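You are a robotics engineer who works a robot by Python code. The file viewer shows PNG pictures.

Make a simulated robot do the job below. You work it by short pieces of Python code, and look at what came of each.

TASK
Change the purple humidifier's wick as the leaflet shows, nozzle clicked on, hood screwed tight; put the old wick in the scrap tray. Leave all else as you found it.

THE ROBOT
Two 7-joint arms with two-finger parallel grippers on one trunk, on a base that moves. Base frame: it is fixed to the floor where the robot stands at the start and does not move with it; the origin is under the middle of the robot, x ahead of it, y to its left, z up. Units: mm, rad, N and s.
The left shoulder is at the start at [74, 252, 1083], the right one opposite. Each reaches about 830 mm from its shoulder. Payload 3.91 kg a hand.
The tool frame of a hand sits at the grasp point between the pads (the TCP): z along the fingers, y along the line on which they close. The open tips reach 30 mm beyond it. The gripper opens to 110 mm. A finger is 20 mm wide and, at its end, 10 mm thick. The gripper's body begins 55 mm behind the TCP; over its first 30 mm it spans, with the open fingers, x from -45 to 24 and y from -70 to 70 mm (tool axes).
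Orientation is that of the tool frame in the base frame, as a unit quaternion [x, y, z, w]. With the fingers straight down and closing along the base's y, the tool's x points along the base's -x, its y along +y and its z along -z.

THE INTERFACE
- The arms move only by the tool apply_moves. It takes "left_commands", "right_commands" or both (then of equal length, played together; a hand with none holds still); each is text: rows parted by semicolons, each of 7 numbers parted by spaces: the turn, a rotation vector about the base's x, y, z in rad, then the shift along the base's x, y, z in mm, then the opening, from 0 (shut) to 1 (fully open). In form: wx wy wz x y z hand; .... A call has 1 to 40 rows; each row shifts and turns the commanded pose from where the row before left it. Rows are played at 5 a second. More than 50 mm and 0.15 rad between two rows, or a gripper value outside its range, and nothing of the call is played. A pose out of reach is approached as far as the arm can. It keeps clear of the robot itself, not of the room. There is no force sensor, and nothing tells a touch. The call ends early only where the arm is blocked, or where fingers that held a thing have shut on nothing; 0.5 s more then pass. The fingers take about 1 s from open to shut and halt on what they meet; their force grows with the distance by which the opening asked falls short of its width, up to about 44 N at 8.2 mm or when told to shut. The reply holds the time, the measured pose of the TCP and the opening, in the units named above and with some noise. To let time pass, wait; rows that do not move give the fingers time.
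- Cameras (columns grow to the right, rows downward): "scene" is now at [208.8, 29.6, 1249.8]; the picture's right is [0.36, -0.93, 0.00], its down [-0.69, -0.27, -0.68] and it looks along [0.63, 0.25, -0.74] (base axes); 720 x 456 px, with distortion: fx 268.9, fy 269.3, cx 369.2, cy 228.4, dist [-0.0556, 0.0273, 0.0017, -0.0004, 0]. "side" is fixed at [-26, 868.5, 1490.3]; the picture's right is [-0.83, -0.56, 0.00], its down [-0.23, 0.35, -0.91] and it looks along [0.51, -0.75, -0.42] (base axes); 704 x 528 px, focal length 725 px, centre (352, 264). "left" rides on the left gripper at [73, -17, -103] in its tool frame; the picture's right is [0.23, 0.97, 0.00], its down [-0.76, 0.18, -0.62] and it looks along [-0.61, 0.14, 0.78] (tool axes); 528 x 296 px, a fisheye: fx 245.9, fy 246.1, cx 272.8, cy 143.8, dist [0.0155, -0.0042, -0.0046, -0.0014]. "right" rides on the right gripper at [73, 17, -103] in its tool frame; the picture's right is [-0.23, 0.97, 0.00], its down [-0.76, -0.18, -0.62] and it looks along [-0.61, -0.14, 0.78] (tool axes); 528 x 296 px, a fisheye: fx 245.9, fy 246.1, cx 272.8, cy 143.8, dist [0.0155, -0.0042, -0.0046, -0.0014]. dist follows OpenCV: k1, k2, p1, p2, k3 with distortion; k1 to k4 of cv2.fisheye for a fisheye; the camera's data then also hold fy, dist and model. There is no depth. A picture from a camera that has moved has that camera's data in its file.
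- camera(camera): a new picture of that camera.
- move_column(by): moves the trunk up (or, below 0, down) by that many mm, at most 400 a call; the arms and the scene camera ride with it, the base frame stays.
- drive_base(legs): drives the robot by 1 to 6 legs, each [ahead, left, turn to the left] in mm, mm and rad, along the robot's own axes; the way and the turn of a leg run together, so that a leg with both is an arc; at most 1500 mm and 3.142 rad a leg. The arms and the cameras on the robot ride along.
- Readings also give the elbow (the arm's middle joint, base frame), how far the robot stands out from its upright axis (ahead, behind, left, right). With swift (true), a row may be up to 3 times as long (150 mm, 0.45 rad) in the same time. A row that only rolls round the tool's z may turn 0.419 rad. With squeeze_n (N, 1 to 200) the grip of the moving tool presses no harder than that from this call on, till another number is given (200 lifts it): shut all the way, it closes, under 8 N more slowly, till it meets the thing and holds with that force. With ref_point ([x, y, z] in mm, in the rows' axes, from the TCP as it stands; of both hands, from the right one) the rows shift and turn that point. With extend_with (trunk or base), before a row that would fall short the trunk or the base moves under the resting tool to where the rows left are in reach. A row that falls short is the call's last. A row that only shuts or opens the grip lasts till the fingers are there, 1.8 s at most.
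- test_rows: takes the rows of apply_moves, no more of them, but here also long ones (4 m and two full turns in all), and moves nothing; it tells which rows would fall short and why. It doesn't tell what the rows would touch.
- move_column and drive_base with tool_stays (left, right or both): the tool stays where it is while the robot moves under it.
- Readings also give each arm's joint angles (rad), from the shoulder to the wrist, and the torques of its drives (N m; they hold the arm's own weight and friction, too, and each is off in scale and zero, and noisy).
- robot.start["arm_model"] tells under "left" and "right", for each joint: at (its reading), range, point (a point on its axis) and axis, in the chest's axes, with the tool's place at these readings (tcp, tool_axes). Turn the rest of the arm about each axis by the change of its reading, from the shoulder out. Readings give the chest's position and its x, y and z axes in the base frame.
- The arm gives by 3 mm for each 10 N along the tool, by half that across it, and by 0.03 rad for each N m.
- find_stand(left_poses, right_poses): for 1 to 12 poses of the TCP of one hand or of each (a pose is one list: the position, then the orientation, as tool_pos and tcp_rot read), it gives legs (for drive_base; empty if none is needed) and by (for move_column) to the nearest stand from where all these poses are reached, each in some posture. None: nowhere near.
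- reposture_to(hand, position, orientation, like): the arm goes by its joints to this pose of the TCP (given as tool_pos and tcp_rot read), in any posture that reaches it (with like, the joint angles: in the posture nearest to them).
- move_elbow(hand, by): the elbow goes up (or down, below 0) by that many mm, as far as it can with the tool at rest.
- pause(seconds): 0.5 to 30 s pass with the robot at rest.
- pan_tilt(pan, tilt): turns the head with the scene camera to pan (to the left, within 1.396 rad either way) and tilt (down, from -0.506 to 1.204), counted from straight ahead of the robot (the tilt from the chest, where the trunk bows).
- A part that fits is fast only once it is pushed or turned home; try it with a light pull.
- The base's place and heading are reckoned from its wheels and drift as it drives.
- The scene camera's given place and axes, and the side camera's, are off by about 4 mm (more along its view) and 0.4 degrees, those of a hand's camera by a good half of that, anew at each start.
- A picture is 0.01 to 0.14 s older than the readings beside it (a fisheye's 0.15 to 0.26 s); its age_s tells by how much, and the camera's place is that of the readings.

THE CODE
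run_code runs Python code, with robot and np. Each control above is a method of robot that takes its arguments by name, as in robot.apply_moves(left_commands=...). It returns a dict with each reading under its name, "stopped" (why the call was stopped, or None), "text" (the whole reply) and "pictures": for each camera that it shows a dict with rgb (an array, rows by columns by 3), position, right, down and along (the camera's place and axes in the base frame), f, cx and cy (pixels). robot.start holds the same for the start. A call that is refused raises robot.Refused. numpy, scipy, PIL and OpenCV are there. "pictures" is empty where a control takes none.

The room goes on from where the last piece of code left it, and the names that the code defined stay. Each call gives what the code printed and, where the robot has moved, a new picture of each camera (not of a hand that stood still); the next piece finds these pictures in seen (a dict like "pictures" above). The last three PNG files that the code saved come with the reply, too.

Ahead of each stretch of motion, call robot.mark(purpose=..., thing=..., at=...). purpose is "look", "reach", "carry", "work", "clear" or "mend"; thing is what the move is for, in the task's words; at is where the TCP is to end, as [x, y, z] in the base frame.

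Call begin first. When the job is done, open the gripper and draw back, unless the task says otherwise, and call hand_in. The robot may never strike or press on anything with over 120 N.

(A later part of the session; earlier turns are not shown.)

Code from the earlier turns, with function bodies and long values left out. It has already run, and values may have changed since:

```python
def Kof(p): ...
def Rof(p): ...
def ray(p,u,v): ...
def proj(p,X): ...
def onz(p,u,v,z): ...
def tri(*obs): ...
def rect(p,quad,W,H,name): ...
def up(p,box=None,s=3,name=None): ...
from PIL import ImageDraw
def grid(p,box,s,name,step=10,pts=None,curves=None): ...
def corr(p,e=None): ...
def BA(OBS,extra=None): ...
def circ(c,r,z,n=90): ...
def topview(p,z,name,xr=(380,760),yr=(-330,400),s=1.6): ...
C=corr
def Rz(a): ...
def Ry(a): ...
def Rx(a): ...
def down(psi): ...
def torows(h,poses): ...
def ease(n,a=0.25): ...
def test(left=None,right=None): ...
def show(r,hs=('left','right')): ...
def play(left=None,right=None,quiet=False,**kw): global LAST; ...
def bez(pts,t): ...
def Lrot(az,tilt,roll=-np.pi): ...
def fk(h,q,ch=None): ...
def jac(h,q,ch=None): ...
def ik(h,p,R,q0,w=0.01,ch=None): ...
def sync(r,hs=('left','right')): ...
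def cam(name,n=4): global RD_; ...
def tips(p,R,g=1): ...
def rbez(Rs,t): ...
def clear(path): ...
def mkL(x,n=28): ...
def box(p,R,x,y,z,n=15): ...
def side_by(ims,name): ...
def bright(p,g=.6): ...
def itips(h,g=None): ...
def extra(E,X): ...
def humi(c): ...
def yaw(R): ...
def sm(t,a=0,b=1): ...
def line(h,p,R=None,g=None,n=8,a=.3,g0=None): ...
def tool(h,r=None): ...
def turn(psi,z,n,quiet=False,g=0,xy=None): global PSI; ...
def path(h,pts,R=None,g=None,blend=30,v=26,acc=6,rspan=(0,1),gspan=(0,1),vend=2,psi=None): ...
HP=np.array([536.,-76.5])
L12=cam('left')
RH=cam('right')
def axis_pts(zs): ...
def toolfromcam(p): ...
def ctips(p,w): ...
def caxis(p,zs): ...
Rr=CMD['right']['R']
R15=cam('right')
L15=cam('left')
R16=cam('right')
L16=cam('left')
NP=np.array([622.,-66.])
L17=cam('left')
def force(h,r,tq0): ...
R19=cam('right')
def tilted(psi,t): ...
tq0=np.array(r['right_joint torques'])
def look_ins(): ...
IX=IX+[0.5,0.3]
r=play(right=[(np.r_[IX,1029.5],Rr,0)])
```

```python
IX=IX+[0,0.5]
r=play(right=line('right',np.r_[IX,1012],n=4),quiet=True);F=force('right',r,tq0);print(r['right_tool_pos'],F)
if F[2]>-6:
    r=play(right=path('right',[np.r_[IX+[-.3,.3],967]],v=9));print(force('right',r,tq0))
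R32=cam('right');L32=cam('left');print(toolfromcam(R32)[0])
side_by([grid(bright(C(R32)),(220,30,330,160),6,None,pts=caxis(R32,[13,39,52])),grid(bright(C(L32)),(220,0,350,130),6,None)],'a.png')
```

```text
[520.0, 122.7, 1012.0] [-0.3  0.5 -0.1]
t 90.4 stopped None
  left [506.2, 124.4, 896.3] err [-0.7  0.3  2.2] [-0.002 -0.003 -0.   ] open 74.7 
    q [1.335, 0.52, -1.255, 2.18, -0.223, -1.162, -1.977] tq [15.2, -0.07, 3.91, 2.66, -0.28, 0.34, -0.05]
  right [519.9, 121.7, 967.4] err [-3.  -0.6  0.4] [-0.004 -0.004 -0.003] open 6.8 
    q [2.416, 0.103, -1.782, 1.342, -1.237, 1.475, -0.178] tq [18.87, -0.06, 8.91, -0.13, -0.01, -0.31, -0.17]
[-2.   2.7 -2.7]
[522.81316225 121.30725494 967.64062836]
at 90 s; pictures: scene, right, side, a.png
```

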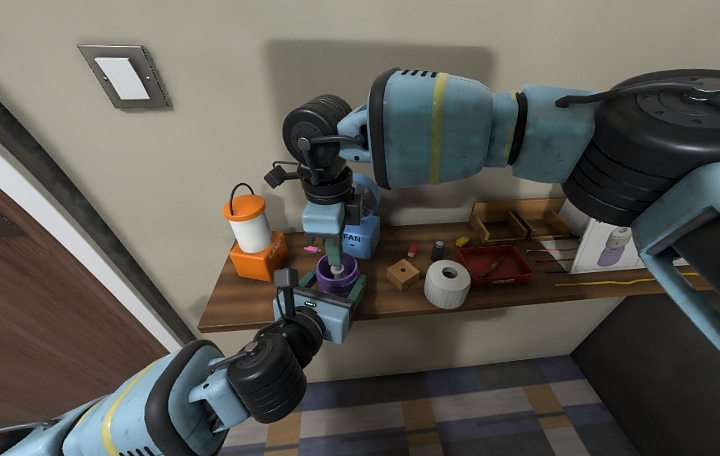

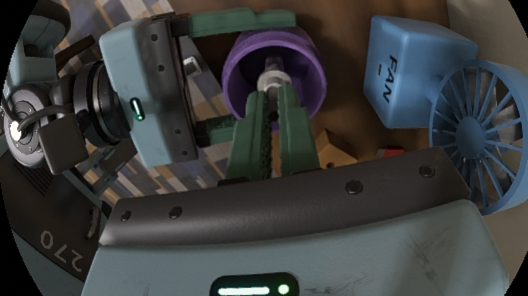

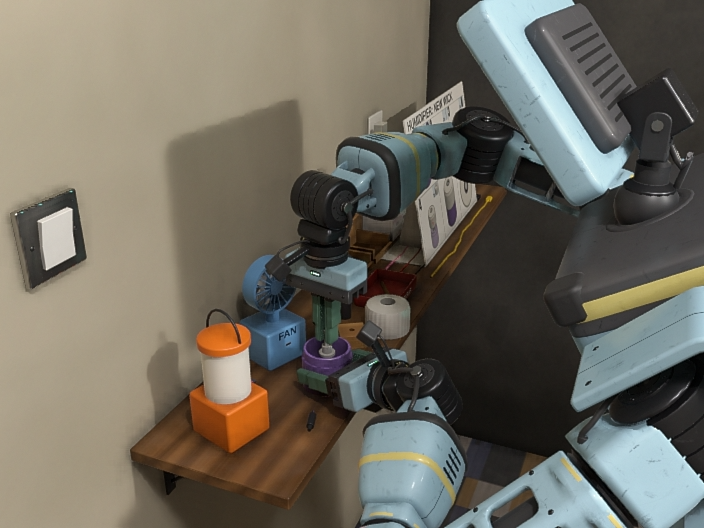

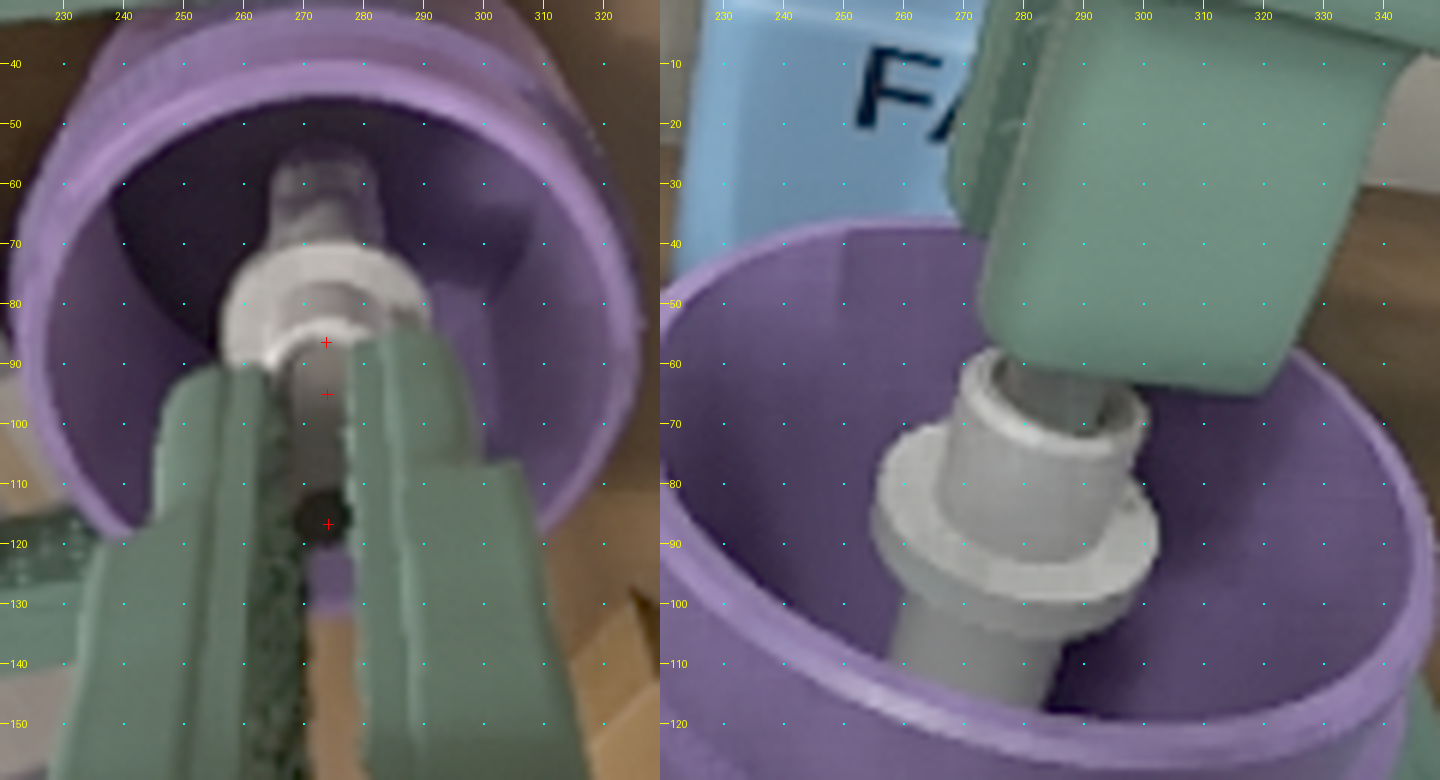

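```python
IX=IX+[-.3,0]
robot.mark(purpose='work',thing='new wick',at=[522,121,965])
r=play(right=[(np.r_[IX,965],Rr,0),(np.r_[IX,963.5],Rr,0)]);print(force('right',r,tq0))
```

```text
t 91.0 stopped None
  left [506.2, 124.5, 896.3] err [-0.7  0.4  2.2] [-0.002 -0.005  0.003] open 74.7 
    q [1.335, 0.52, -1.255, 2.18, -0.223, -1.161, -1.976] tq [15.01, 0.04, 3.97, 3.09, -0.2, 0.43, -0.05]
  right [519.4, 121.6, 967.4] err [-3.5 -0.4  3.9] [-0.003 -0.008 -0.003] open 6.8 
    q [2.417, 0.105, -1.782, 1.347, -1.239, 1.473, -0.175] tq [15.86, -0.59, 7.72, 0.17, 0.02, -0.64, -0.19]
[-1.5  4.2 -8.7]
at 91 s; pictures: scene, side
```

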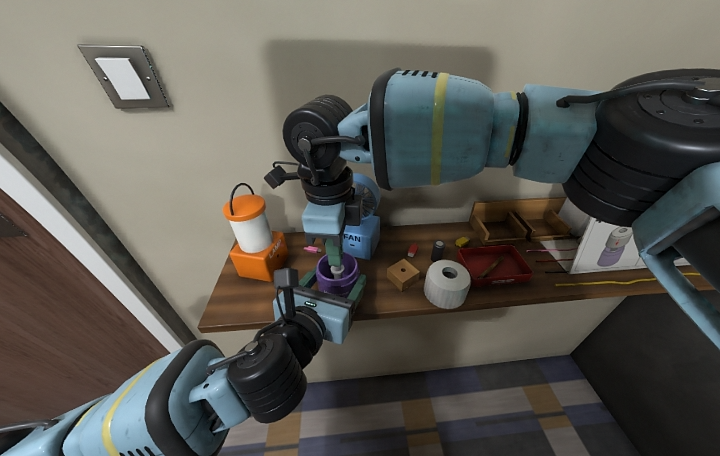

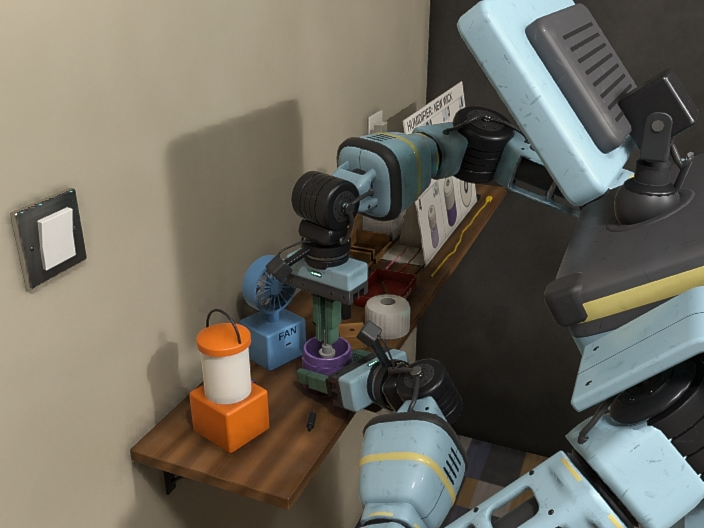

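```python
r=play(right=[(np.r_[IX+[0,-.5],966.5],Rr,0),(np.r_[IX+[0,-.5],966.5],Rr,.22)],quiet=True)
robot.mark(purpose='reach',thing='nozzle',at=[621,-67,912])
ps=path('right',[np.r_[IX,1003],np.r_[NP,985],np.r_[NP,912]],g=.35,gspan=(.1,.6),blend=[20,35]);print(len(ps))
r=play(right=ps)
R33=cam('right');L33=cam('left')
side_by([grid(bright(C(p)),(220,30,330,160),5,None,pts=caxis(p,[10,38,64])) for p in(R19,R33)],'a.png')
side_by([grid(bright(C(p),.9),(240,0,340,110),7,None) for p in(L17,L33)],'b.png')
```

```text
17
t 95.4 stopped None
  left [506.1, 124.4, 896.3] err [-0.8  0.3  2.2] [-0.002 -0.005 -0.   ] open 74.7 
    q [1.332, 0.52, -1.257, 2.176, -0.227, -1.159, -1.974] tq [15.19, 0.28, 3.95, 3.01, -0.23, 0.03, -0.06]
  right [620.3, -66.5, 912.0] err [-1.7 -0.5  0. ] [ 0.001  0.001 -0.003] open 37.1 
    q [2.321, 0.529, -1.859, 1.412, -1.358, 1.426, -0.529] tq [21.44, -1.39, 9.45, -0.26, -0.23, 0.0, -0.16]
at 95 s; pictures: scene, right, side, a.png, b.png
```

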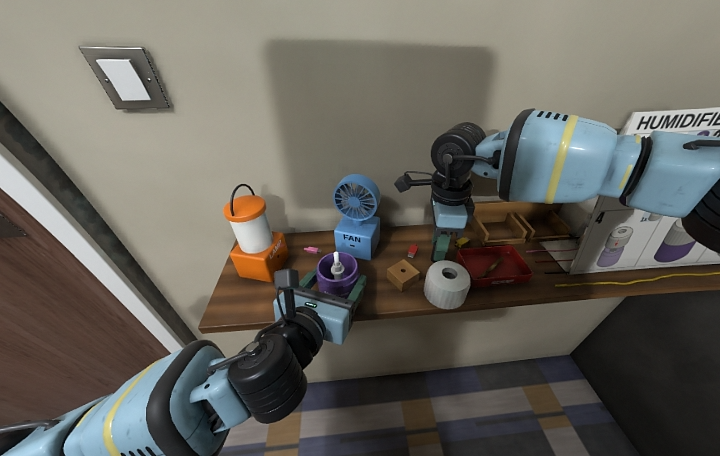

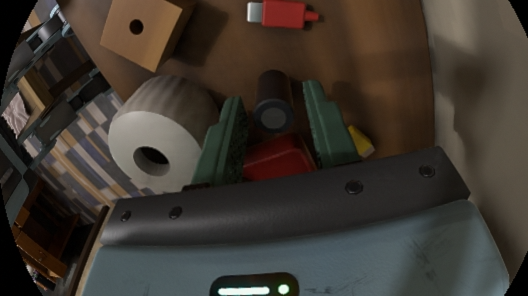

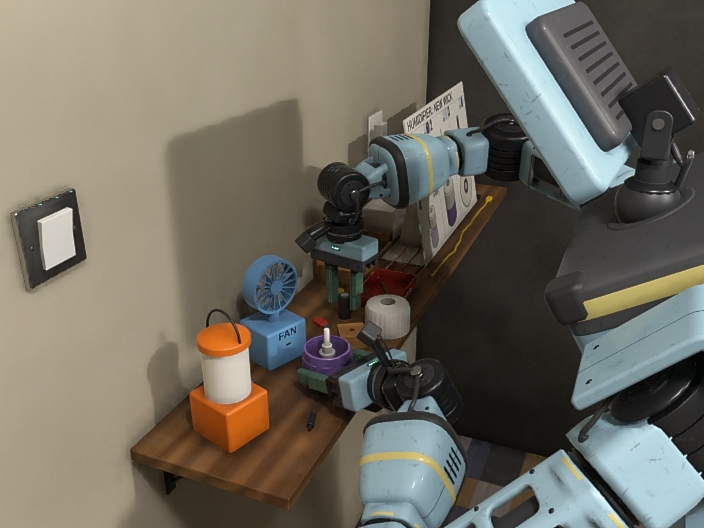

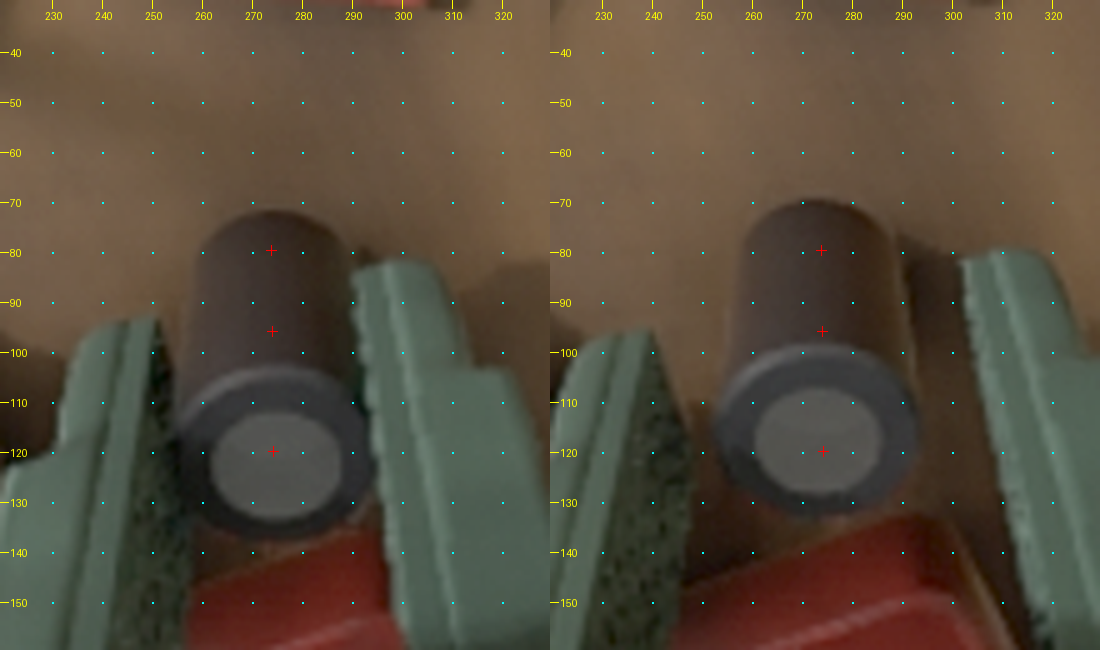

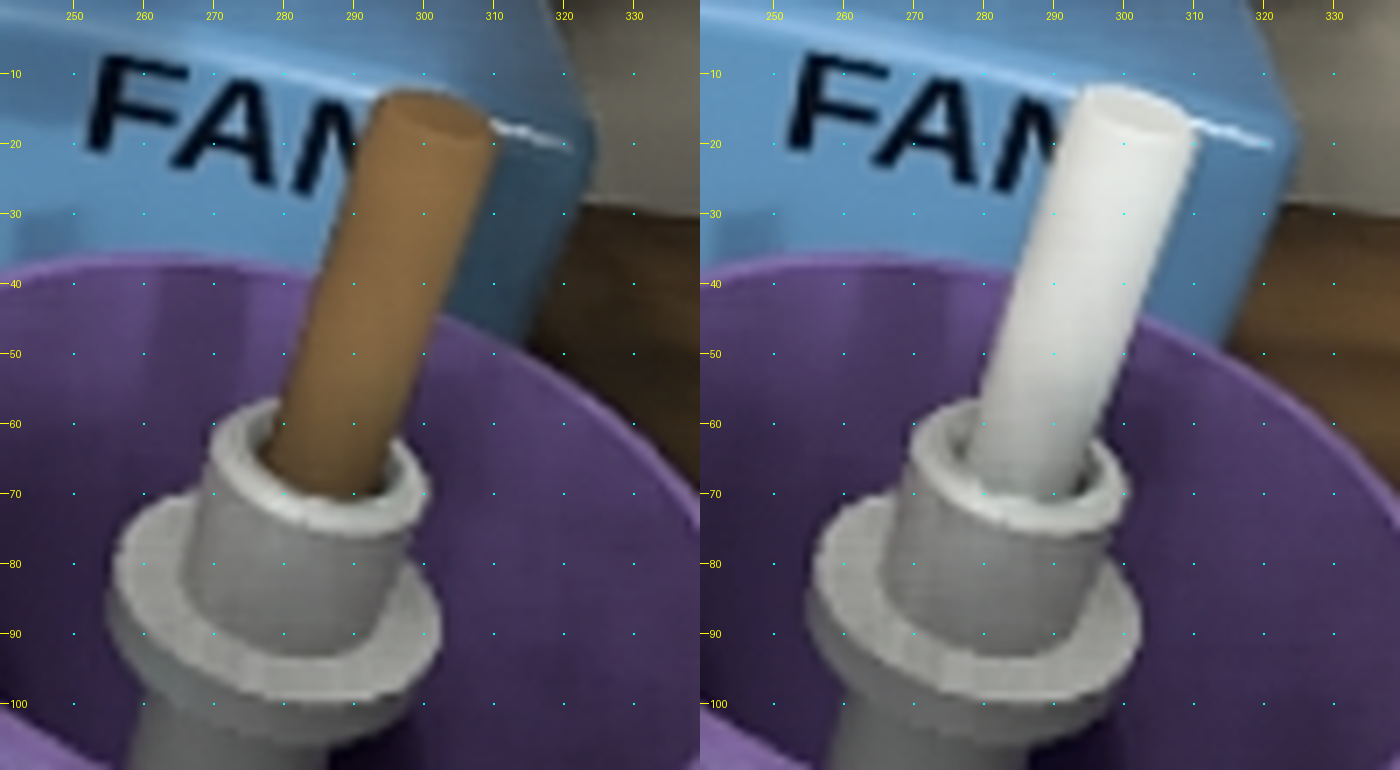

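```python
NP2=NP+[-.7,.5]
r=play(right=[(np.r_[NP2,910],Rr,.27),(np.r_[NP2,910],Rr,0)],squeeze_n=200)
R34=cam('right')
robot.mark(purpose='carry',thing='nozzle',at=[522,121,969])
NX=np.array([523.,122.2])
ps=path('right',[np.r_[NP2,1010],np.r_[NX,1036],np.r_[NX,989]],blend=[45,18])
for p,_,_ in ps[-8:]: print(p.round(1))
r=play(right=ps)
tq0=np.array(r['right_joint torques'])
R35=cam('right');L35=cam('left')
side_by([grid(bright(C(p)),(235,40,315,145),6,None) for p in(R15,R16,R35)],'a.png')
side_by([grid(bright(C(p),.8),(245,30,325,115),6,None) for p in(L15,L16,L35)],'b.png')
```

```text
t 96.1 stopped None
  left [506.1, 124.4, 896.3] err [-0.8  0.3  2.2] [-0.002 -0.005 -0.   ] open 74.7 
    q [1.332, 0.52, -1.257, 2.176, -0.227, -1.157, -1.974] tq [15.13, -0.03, 3.91, 2.87, -0.27, 0.09, -0.06]
  right [620.4, -66.5, 912.3] err [-0.9 -1.   2.3] [ 0.001 -0.001 -0.003] open 23.0 
    q [2.321, 0.532, -1.859, 1.417, -1.361, 1.422, -0.525] tq [19.72, -0.55, 8.95, 0.39, -0.04, 0.14, -0.16]
[ 550.9   69.  1028.6]
[ 539.5   90.7 1031.6]
[ 529.7  109.4 1034. ]
[ 523.4  121.4 1024.9]
[ 523.   122.2 1010.7]
[ 523.   122.2 1000. ]
[523.  122.2 992.7]
[523.  122.2 989. ]
t 100.0 stopped None
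  left [506.2, 124.3, 896.3] err [-0.7  0.2  2.2] [-0.002 -0.005 -0.   ] open 74.7 
    q [1.335, 0.518, -1.255, 2.18, -0.223, -1.162, -1.977] tq [15.11, 0.25, 3.98, 2.96, -0.22, 0.07, -0.06]
  right [520.1, 121.5, 990.2] err [-2.9 -0.7  1.2] [ 0.001  0.001 -0.003] open 23.0 
    q [2.45, 0.105, -1.766, 1.328, -1.204, 1.503, -0.19] tq [20.29, 1.98, 9.19, -1.05, -0.23, -0.03, -0.2]
at 100 s; pictures: scene, right, side, a.png, b.png
```

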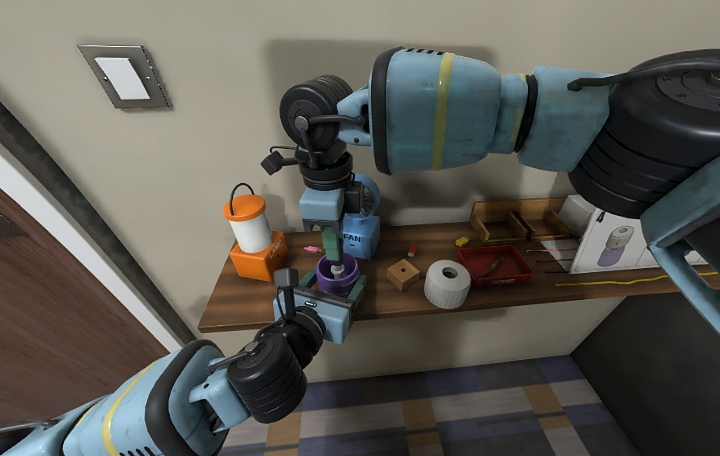

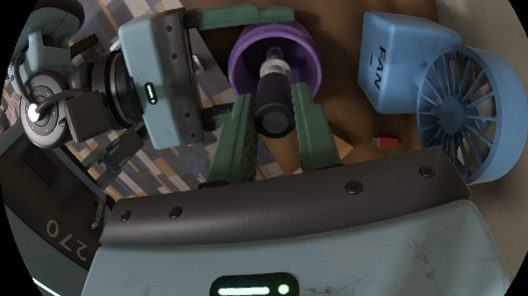

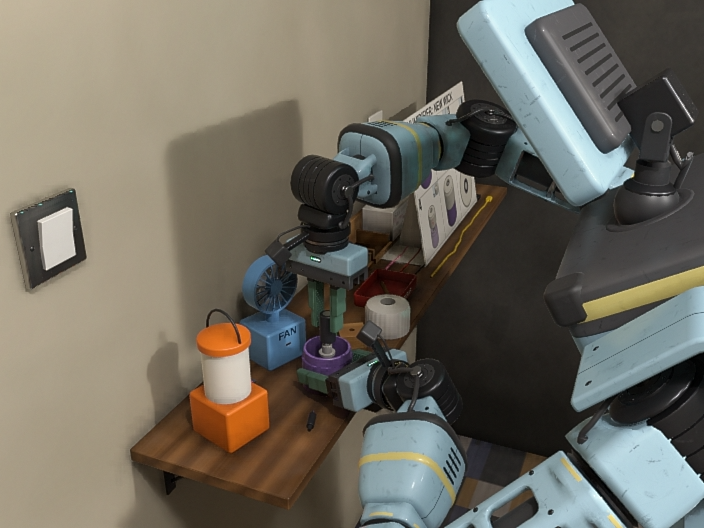

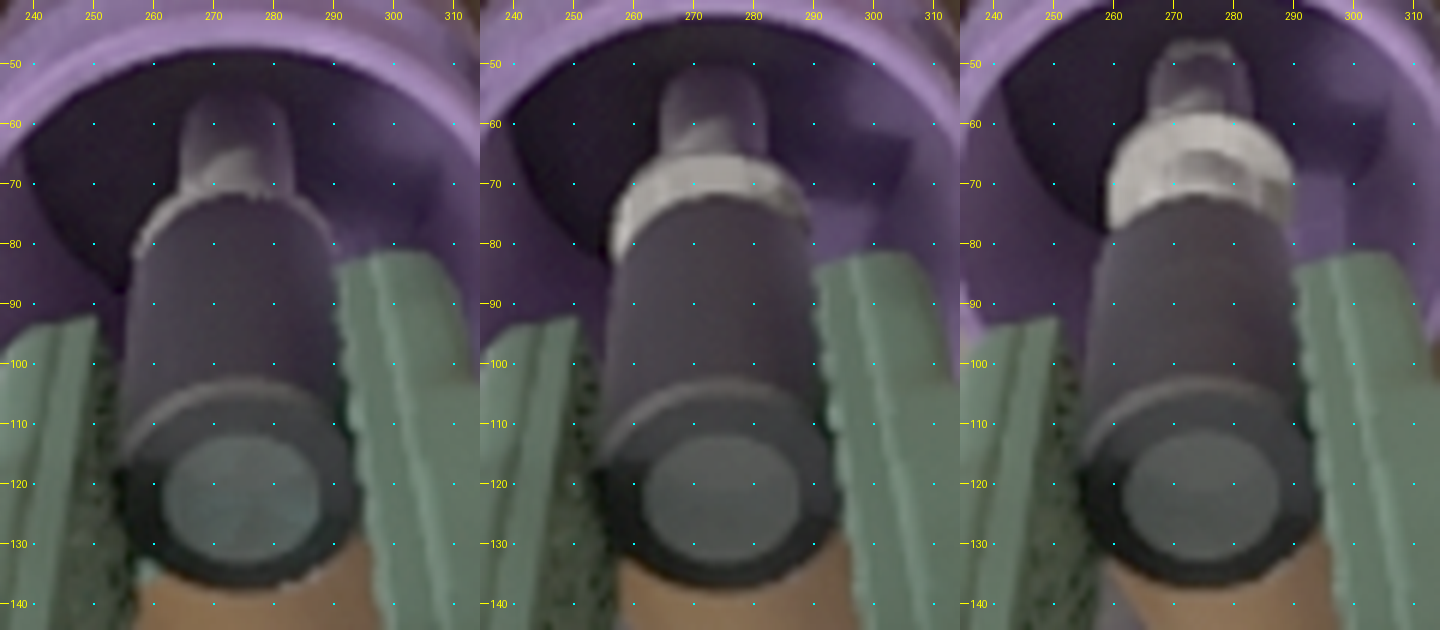

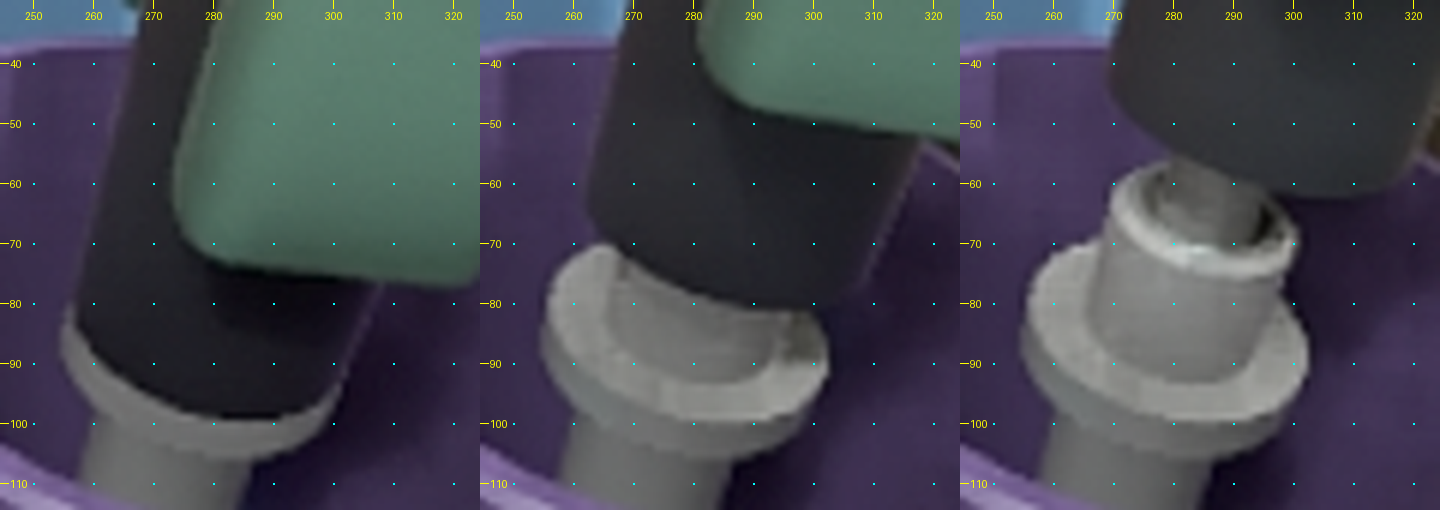

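```python
NX=NX+[.7,1.0]
r=play(right=[(np.r_[NX,986.5],Rr,0),(np.r_[NX,983.5],Rr,0)]);print(force('right',r,tq0))
def look_noz():
    Rn=cam('right');Ln=cam('left')
    side_by([grid(bright(C(p)),(245,45,305,105),6,None) for p in(R15,Rn)]+[grid(bright(C(p),.8),(245,30,325,115),5,None) for p in(L12,Ln)],'a.png');return Rn,Ln
R36,L36=look_noz()
```

```text
t 100.8 stopped None
  left [506.2, 124.3, 896.3] err [-0.7  0.2  2.2] [-0.002 -0.005 -0.   ] open 74.7 
    q [1.335, 0.52, -1.255, 2.18, -0.223, -1.162, -1.977] tq [14.89, 0.35, 3.98, 2.83, -0.23, 0.06, -0.06]
  right [522.2, 121.4, 983.2] err [-1.5 -1.8 -0.3] [ 0.001  0.001 -0.003] open 23.0 
    q [2.438, 0.099, -1.772, 1.323, -1.211, 1.496, -0.194] tq [19.99, 1.58, 9.14, -0.99, -0.24, -0.03, -0.17]
[-0.1  0.3 -0.6]
at 101 s; pictures: scene, right, side, a.png
```

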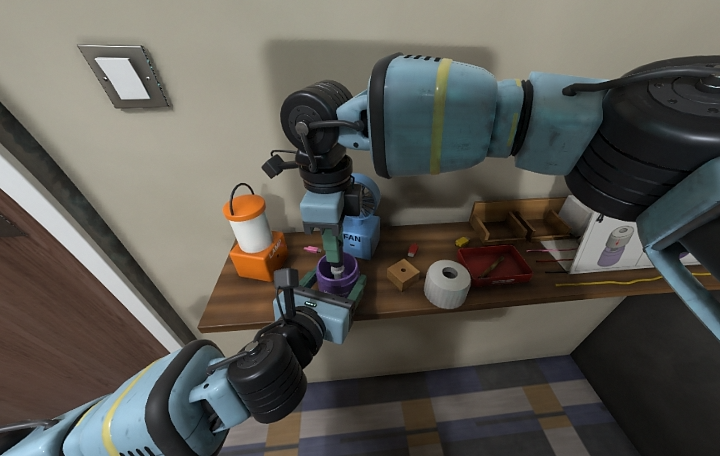

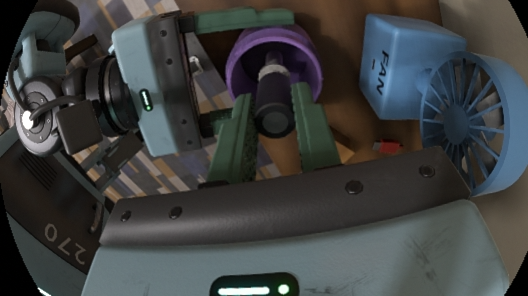

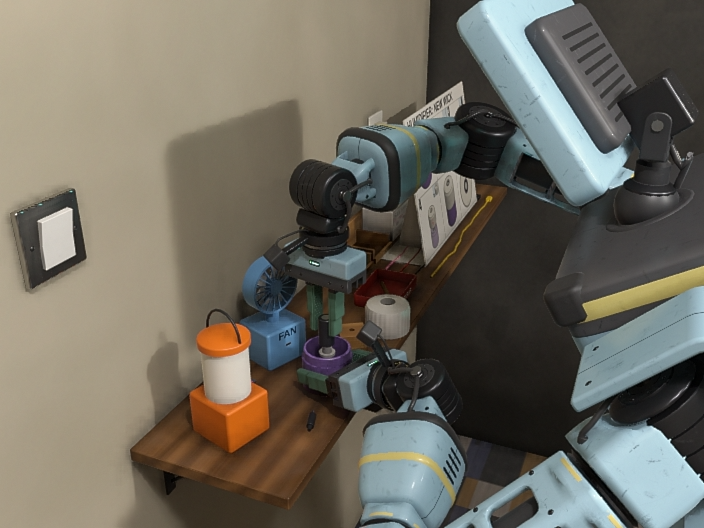

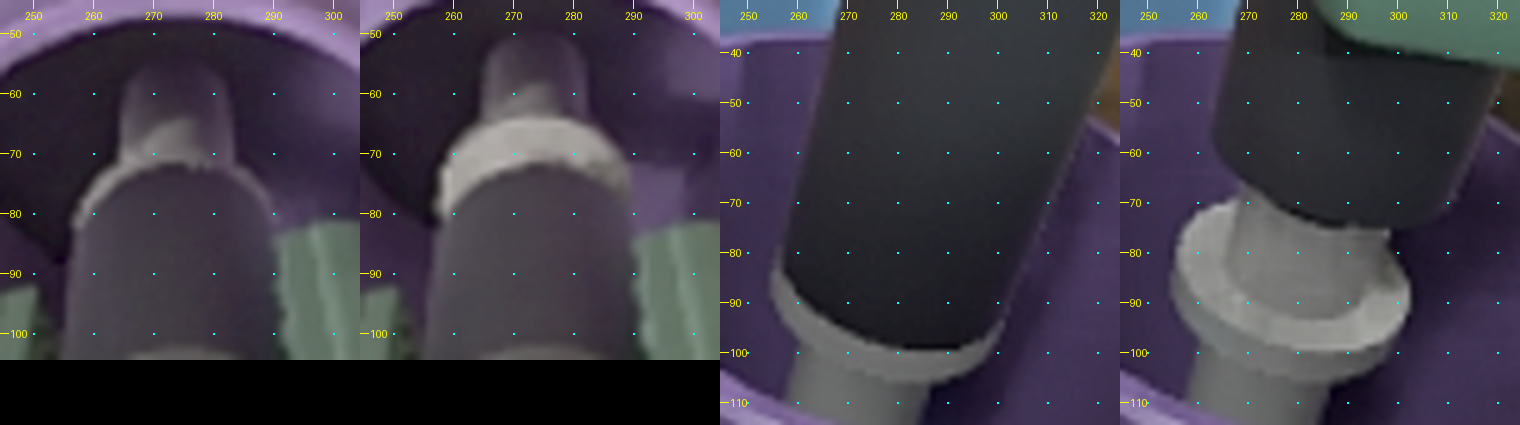

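```python
NX=NX+[-.3,-.1]
r=play(right=[(np.r_[NX,978.5],Rr,0)],quiet=True);F=force('right',r,tq0);print(r['right_tool_pos'],F)
if F[2]>-4:
    robot.mark(purpose='work',thing='nozzle',at=[522,121,969])
    r=play(right=[(np.r_[NX,z],Rr,0) for z in(975,971.5,968,965,962)]);print(force('right',r,tq0))
R37,L37=look_noz()
```

```text
[520.4, 122.7, 978.5] [ 0.1 -0.3 -1.6]
t 102.5 stopped None
  left [506.2, 124.3, 896.3] err [-0.7  0.2  2.2] [-0.002 -0.005 -0.   ] open 74.7 
    q [1.335, 0.52, -1.255, 2.178, -0.225, -1.159, -1.976] tq [14.93, 0.19, 3.89, 3.4, -0.23, 0.34, -0.04]
  right [521.2, 122.0, 970.0] err [-2.2 -1.1  8. ] [ 0.006 -0.003 -0.003] open 23.0 
    q [2.417, 0.103, -1.782, 1.337, -1.232, 1.473, -0.183] tq [11.72, 0.3, 4.3, 0.7, -0.2, -0.36, -0.13]
[  0.3   1.7 -18.2]
at 103 s; pictures: scene, right, side, a.png
```

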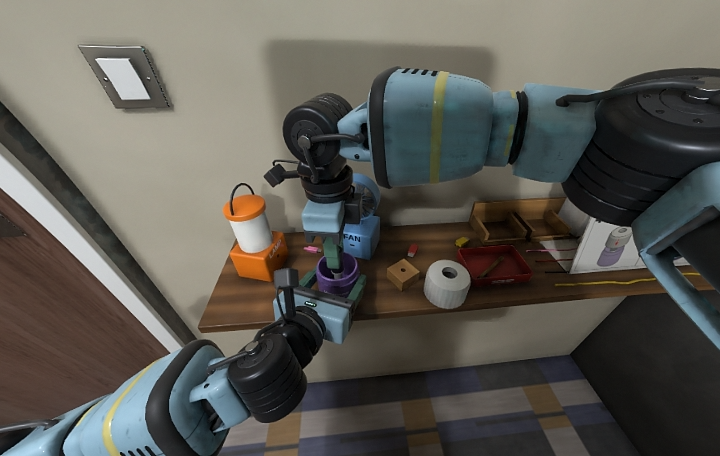

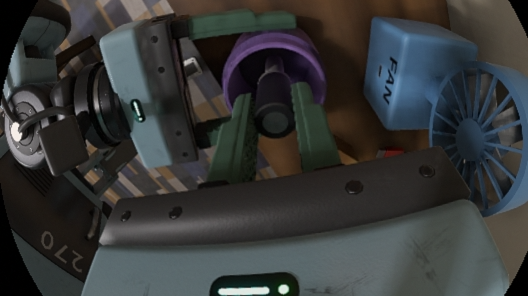

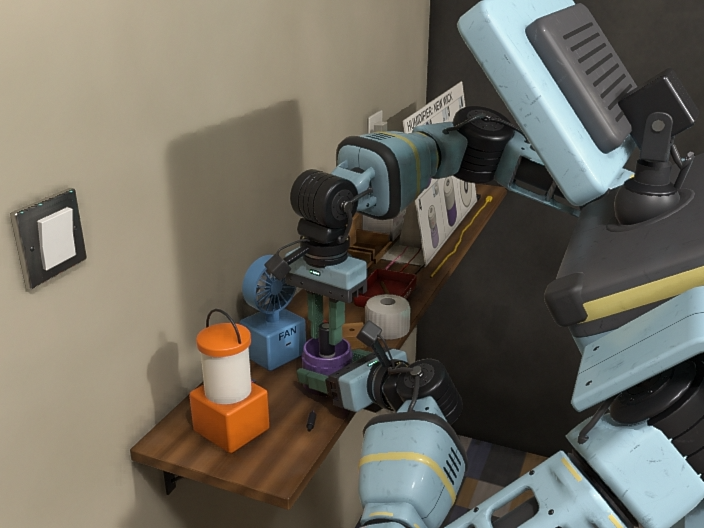

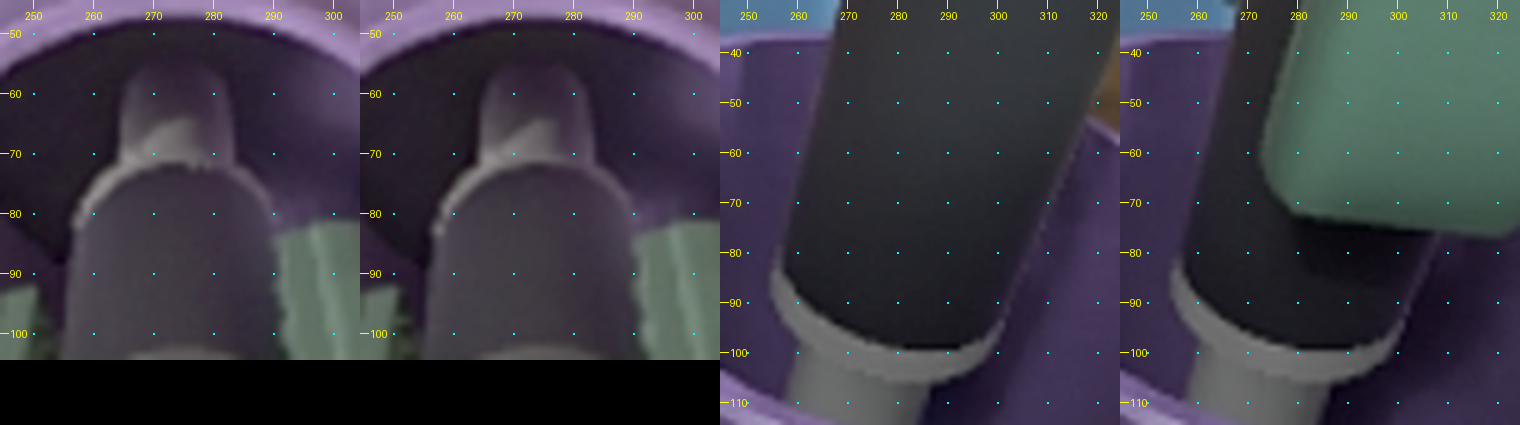

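```python
r=play(right=[(np.r_[NX+[0,-.3],z],Rr,0) for z in(967,970.3,971.8)]);print(force('right',r,tq0))
R38,L38=look_noz()
```

```text
t 103.2 stopped None
  left [506.3, 124.4, 896.4] err [-0.6  0.3  2.3] [-0.001 -0.003  0.003] open 74.7 
    q [1.337, 0.518, -1.255, 2.18, -0.222, -1.162, -1.977] tq [15.17, 0.02, 3.82, 2.93, -0.2, -0.04, -0.11]
  right [521.6, 122.2, 970.1] err [-1.8 -0.6 -1.7] [ 0.001  0.001 -0.004] open 23.0 
    q [2.417, 0.101, -1.78, 1.333, -1.229, 1.478, -0.185] tq [21.46, 2.54, 9.64, -1.61, -0.52, 0.07, -0.24]
[ 1.2 -0.6  2.2]
at 103 s; pictures: scene, side, a.png
```

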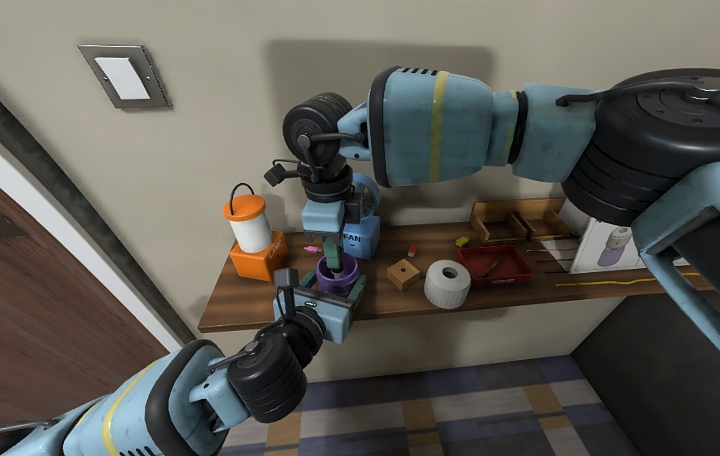

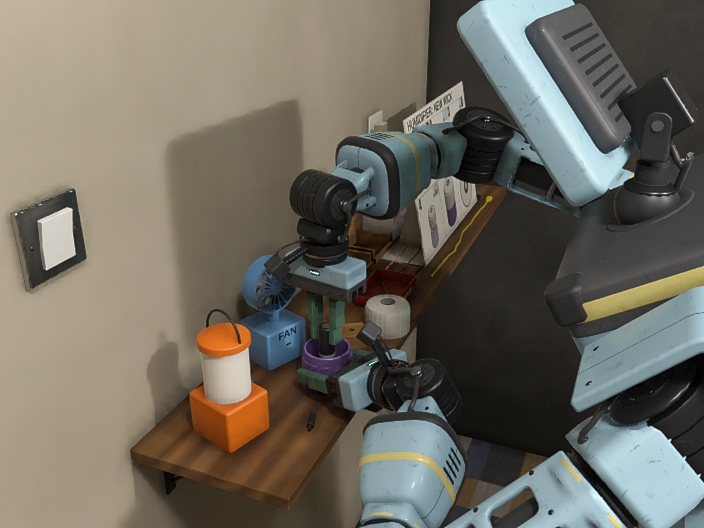

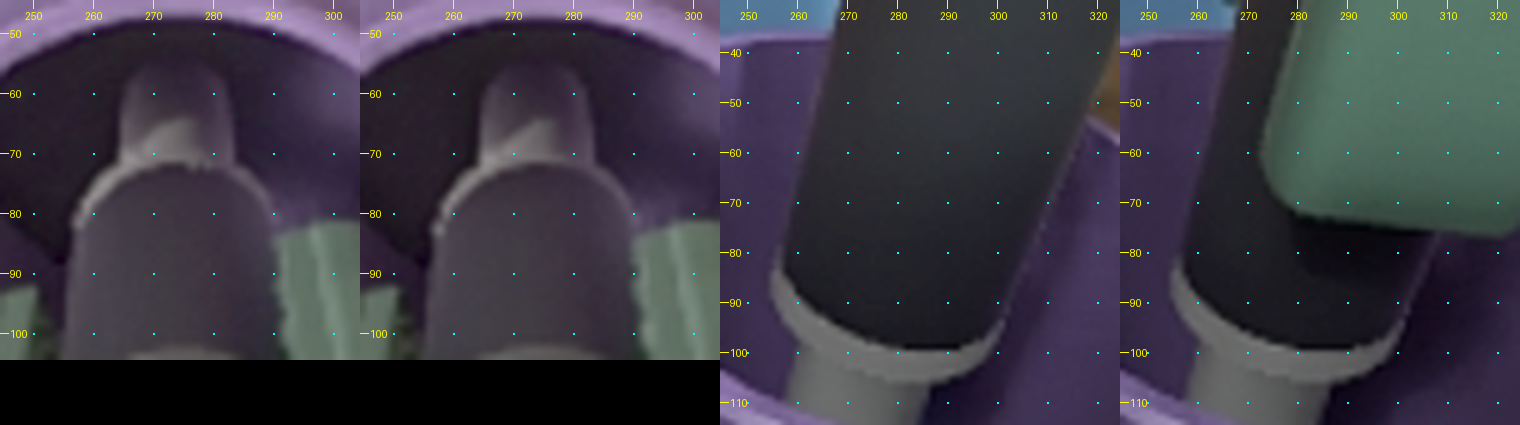

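```python
r=play(right=[(np.r_[NX+[-.3,-.3],973.0],Rr,0)]);print(force('right',r,tq0))
R38,L38=look_noz()
```

```text
t 103.5 stopped None
  left [506.5, 124.4, 896.4] err [-0.4  0.3  2.3] [-0.002 -0.005 -0.   ] open 74.7 
    q [1.337, 0.518, -1.255, 2.18, -0.223, -1.162, -1.977] tq [14.48, 0.52, 3.86, 2.9, -0.32, 0.07, -0.06]
  right [521.2, 122.5, 971.2] err [-1.9 -0.3 -1.8] [ 0.001  0.001 -0.004] open 23.0 
    q [2.417, 0.103, -1.78, 1.335, -1.23, 1.477, -0.185] tq [23.45, 2.63, 10.81, -1.13, -0.21, 0.08, -0.19]
[-0.4 -0.7  6.5]
at 104 s; pictures: scene, side, a.png
```

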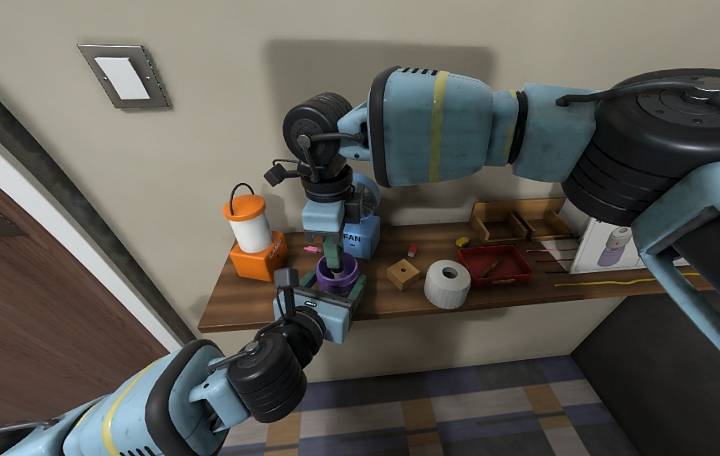

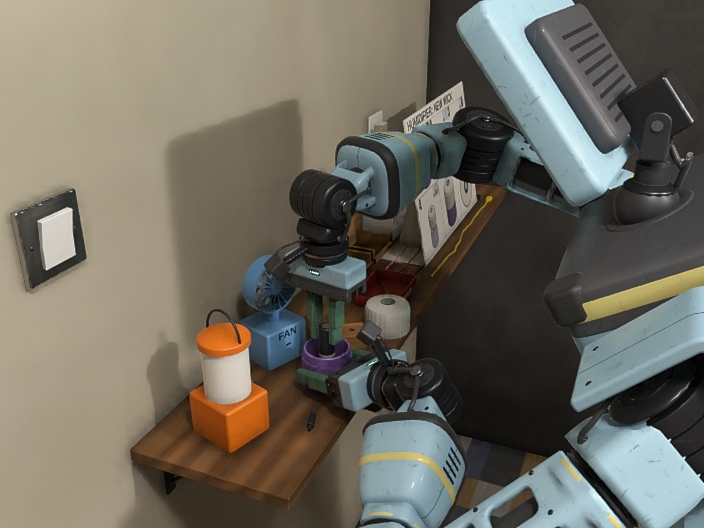

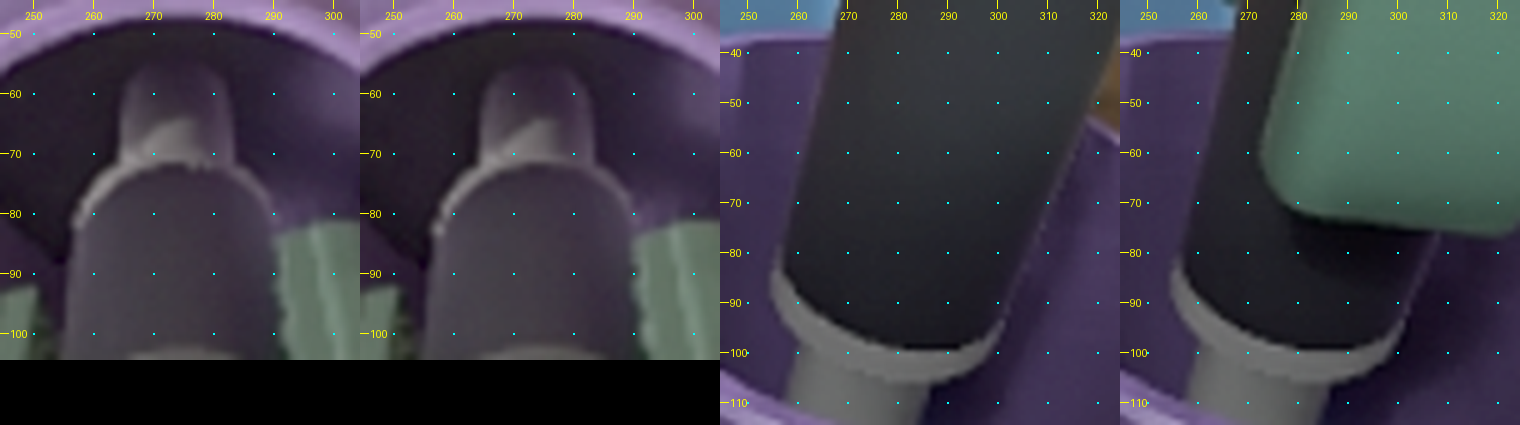

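```python
r=play(right=[(np.r_[NX+[-.3,-.3],969.5],Rr,0),(np.r_[NX+[-.3,-.3],969.5],Rr,.36)],quiet=True)
HP2=HP+[.5,1.0]
robot.mark(purpose='reach',thing='hood',at=[535,-76,896])
ps=path('right',[np.r_[NX,1012],np.r_[HP2,1000],np.r_[HP2,896]],g=.88,gspan=(.12,.55),blend=[20,35],psi=(-np.pi/2,-1.37),rspan=(.15,.7));print(len(ps))
r=play(right=ps);PSI=-1.37
R39=cam('right');L39=cam('left')
side_by([grid(C(p),(190,10,360,190),4,None) for p in(RH,R39)],'a.png')
side_by([grid(bright(C(p),.9),(240,0,340,110),7,None) for p in(L12,L39)],'b.png')
```

```text
18
t 108.2 stopped None
  left [506.2, 124.4, 896.3] err [-0.7  0.3  2.2] [-0.004 -0.004 -0.001] open 74.7 
    q [1.339, 0.52, -1.253, 2.182, -0.222, -1.164, -1.979] tq [14.71, 0.38, 3.82, 2.99, -0.23, 0.08, -0.04]
  right [535.0, -75.6, 895.4] err [-1.5 -0.1 -0.6] [ 0.002 -0.001 -0.003] open 97.0 
    q [2.353, 0.67, -1.878, 1.817, -1.424, 1.374, -0.466] tq [18.09, -0.35, 9.99, 0.51, -0.22, -0.01, -0.19]
at 108 s; pictures: scene, right, side, a.png, b.png
```

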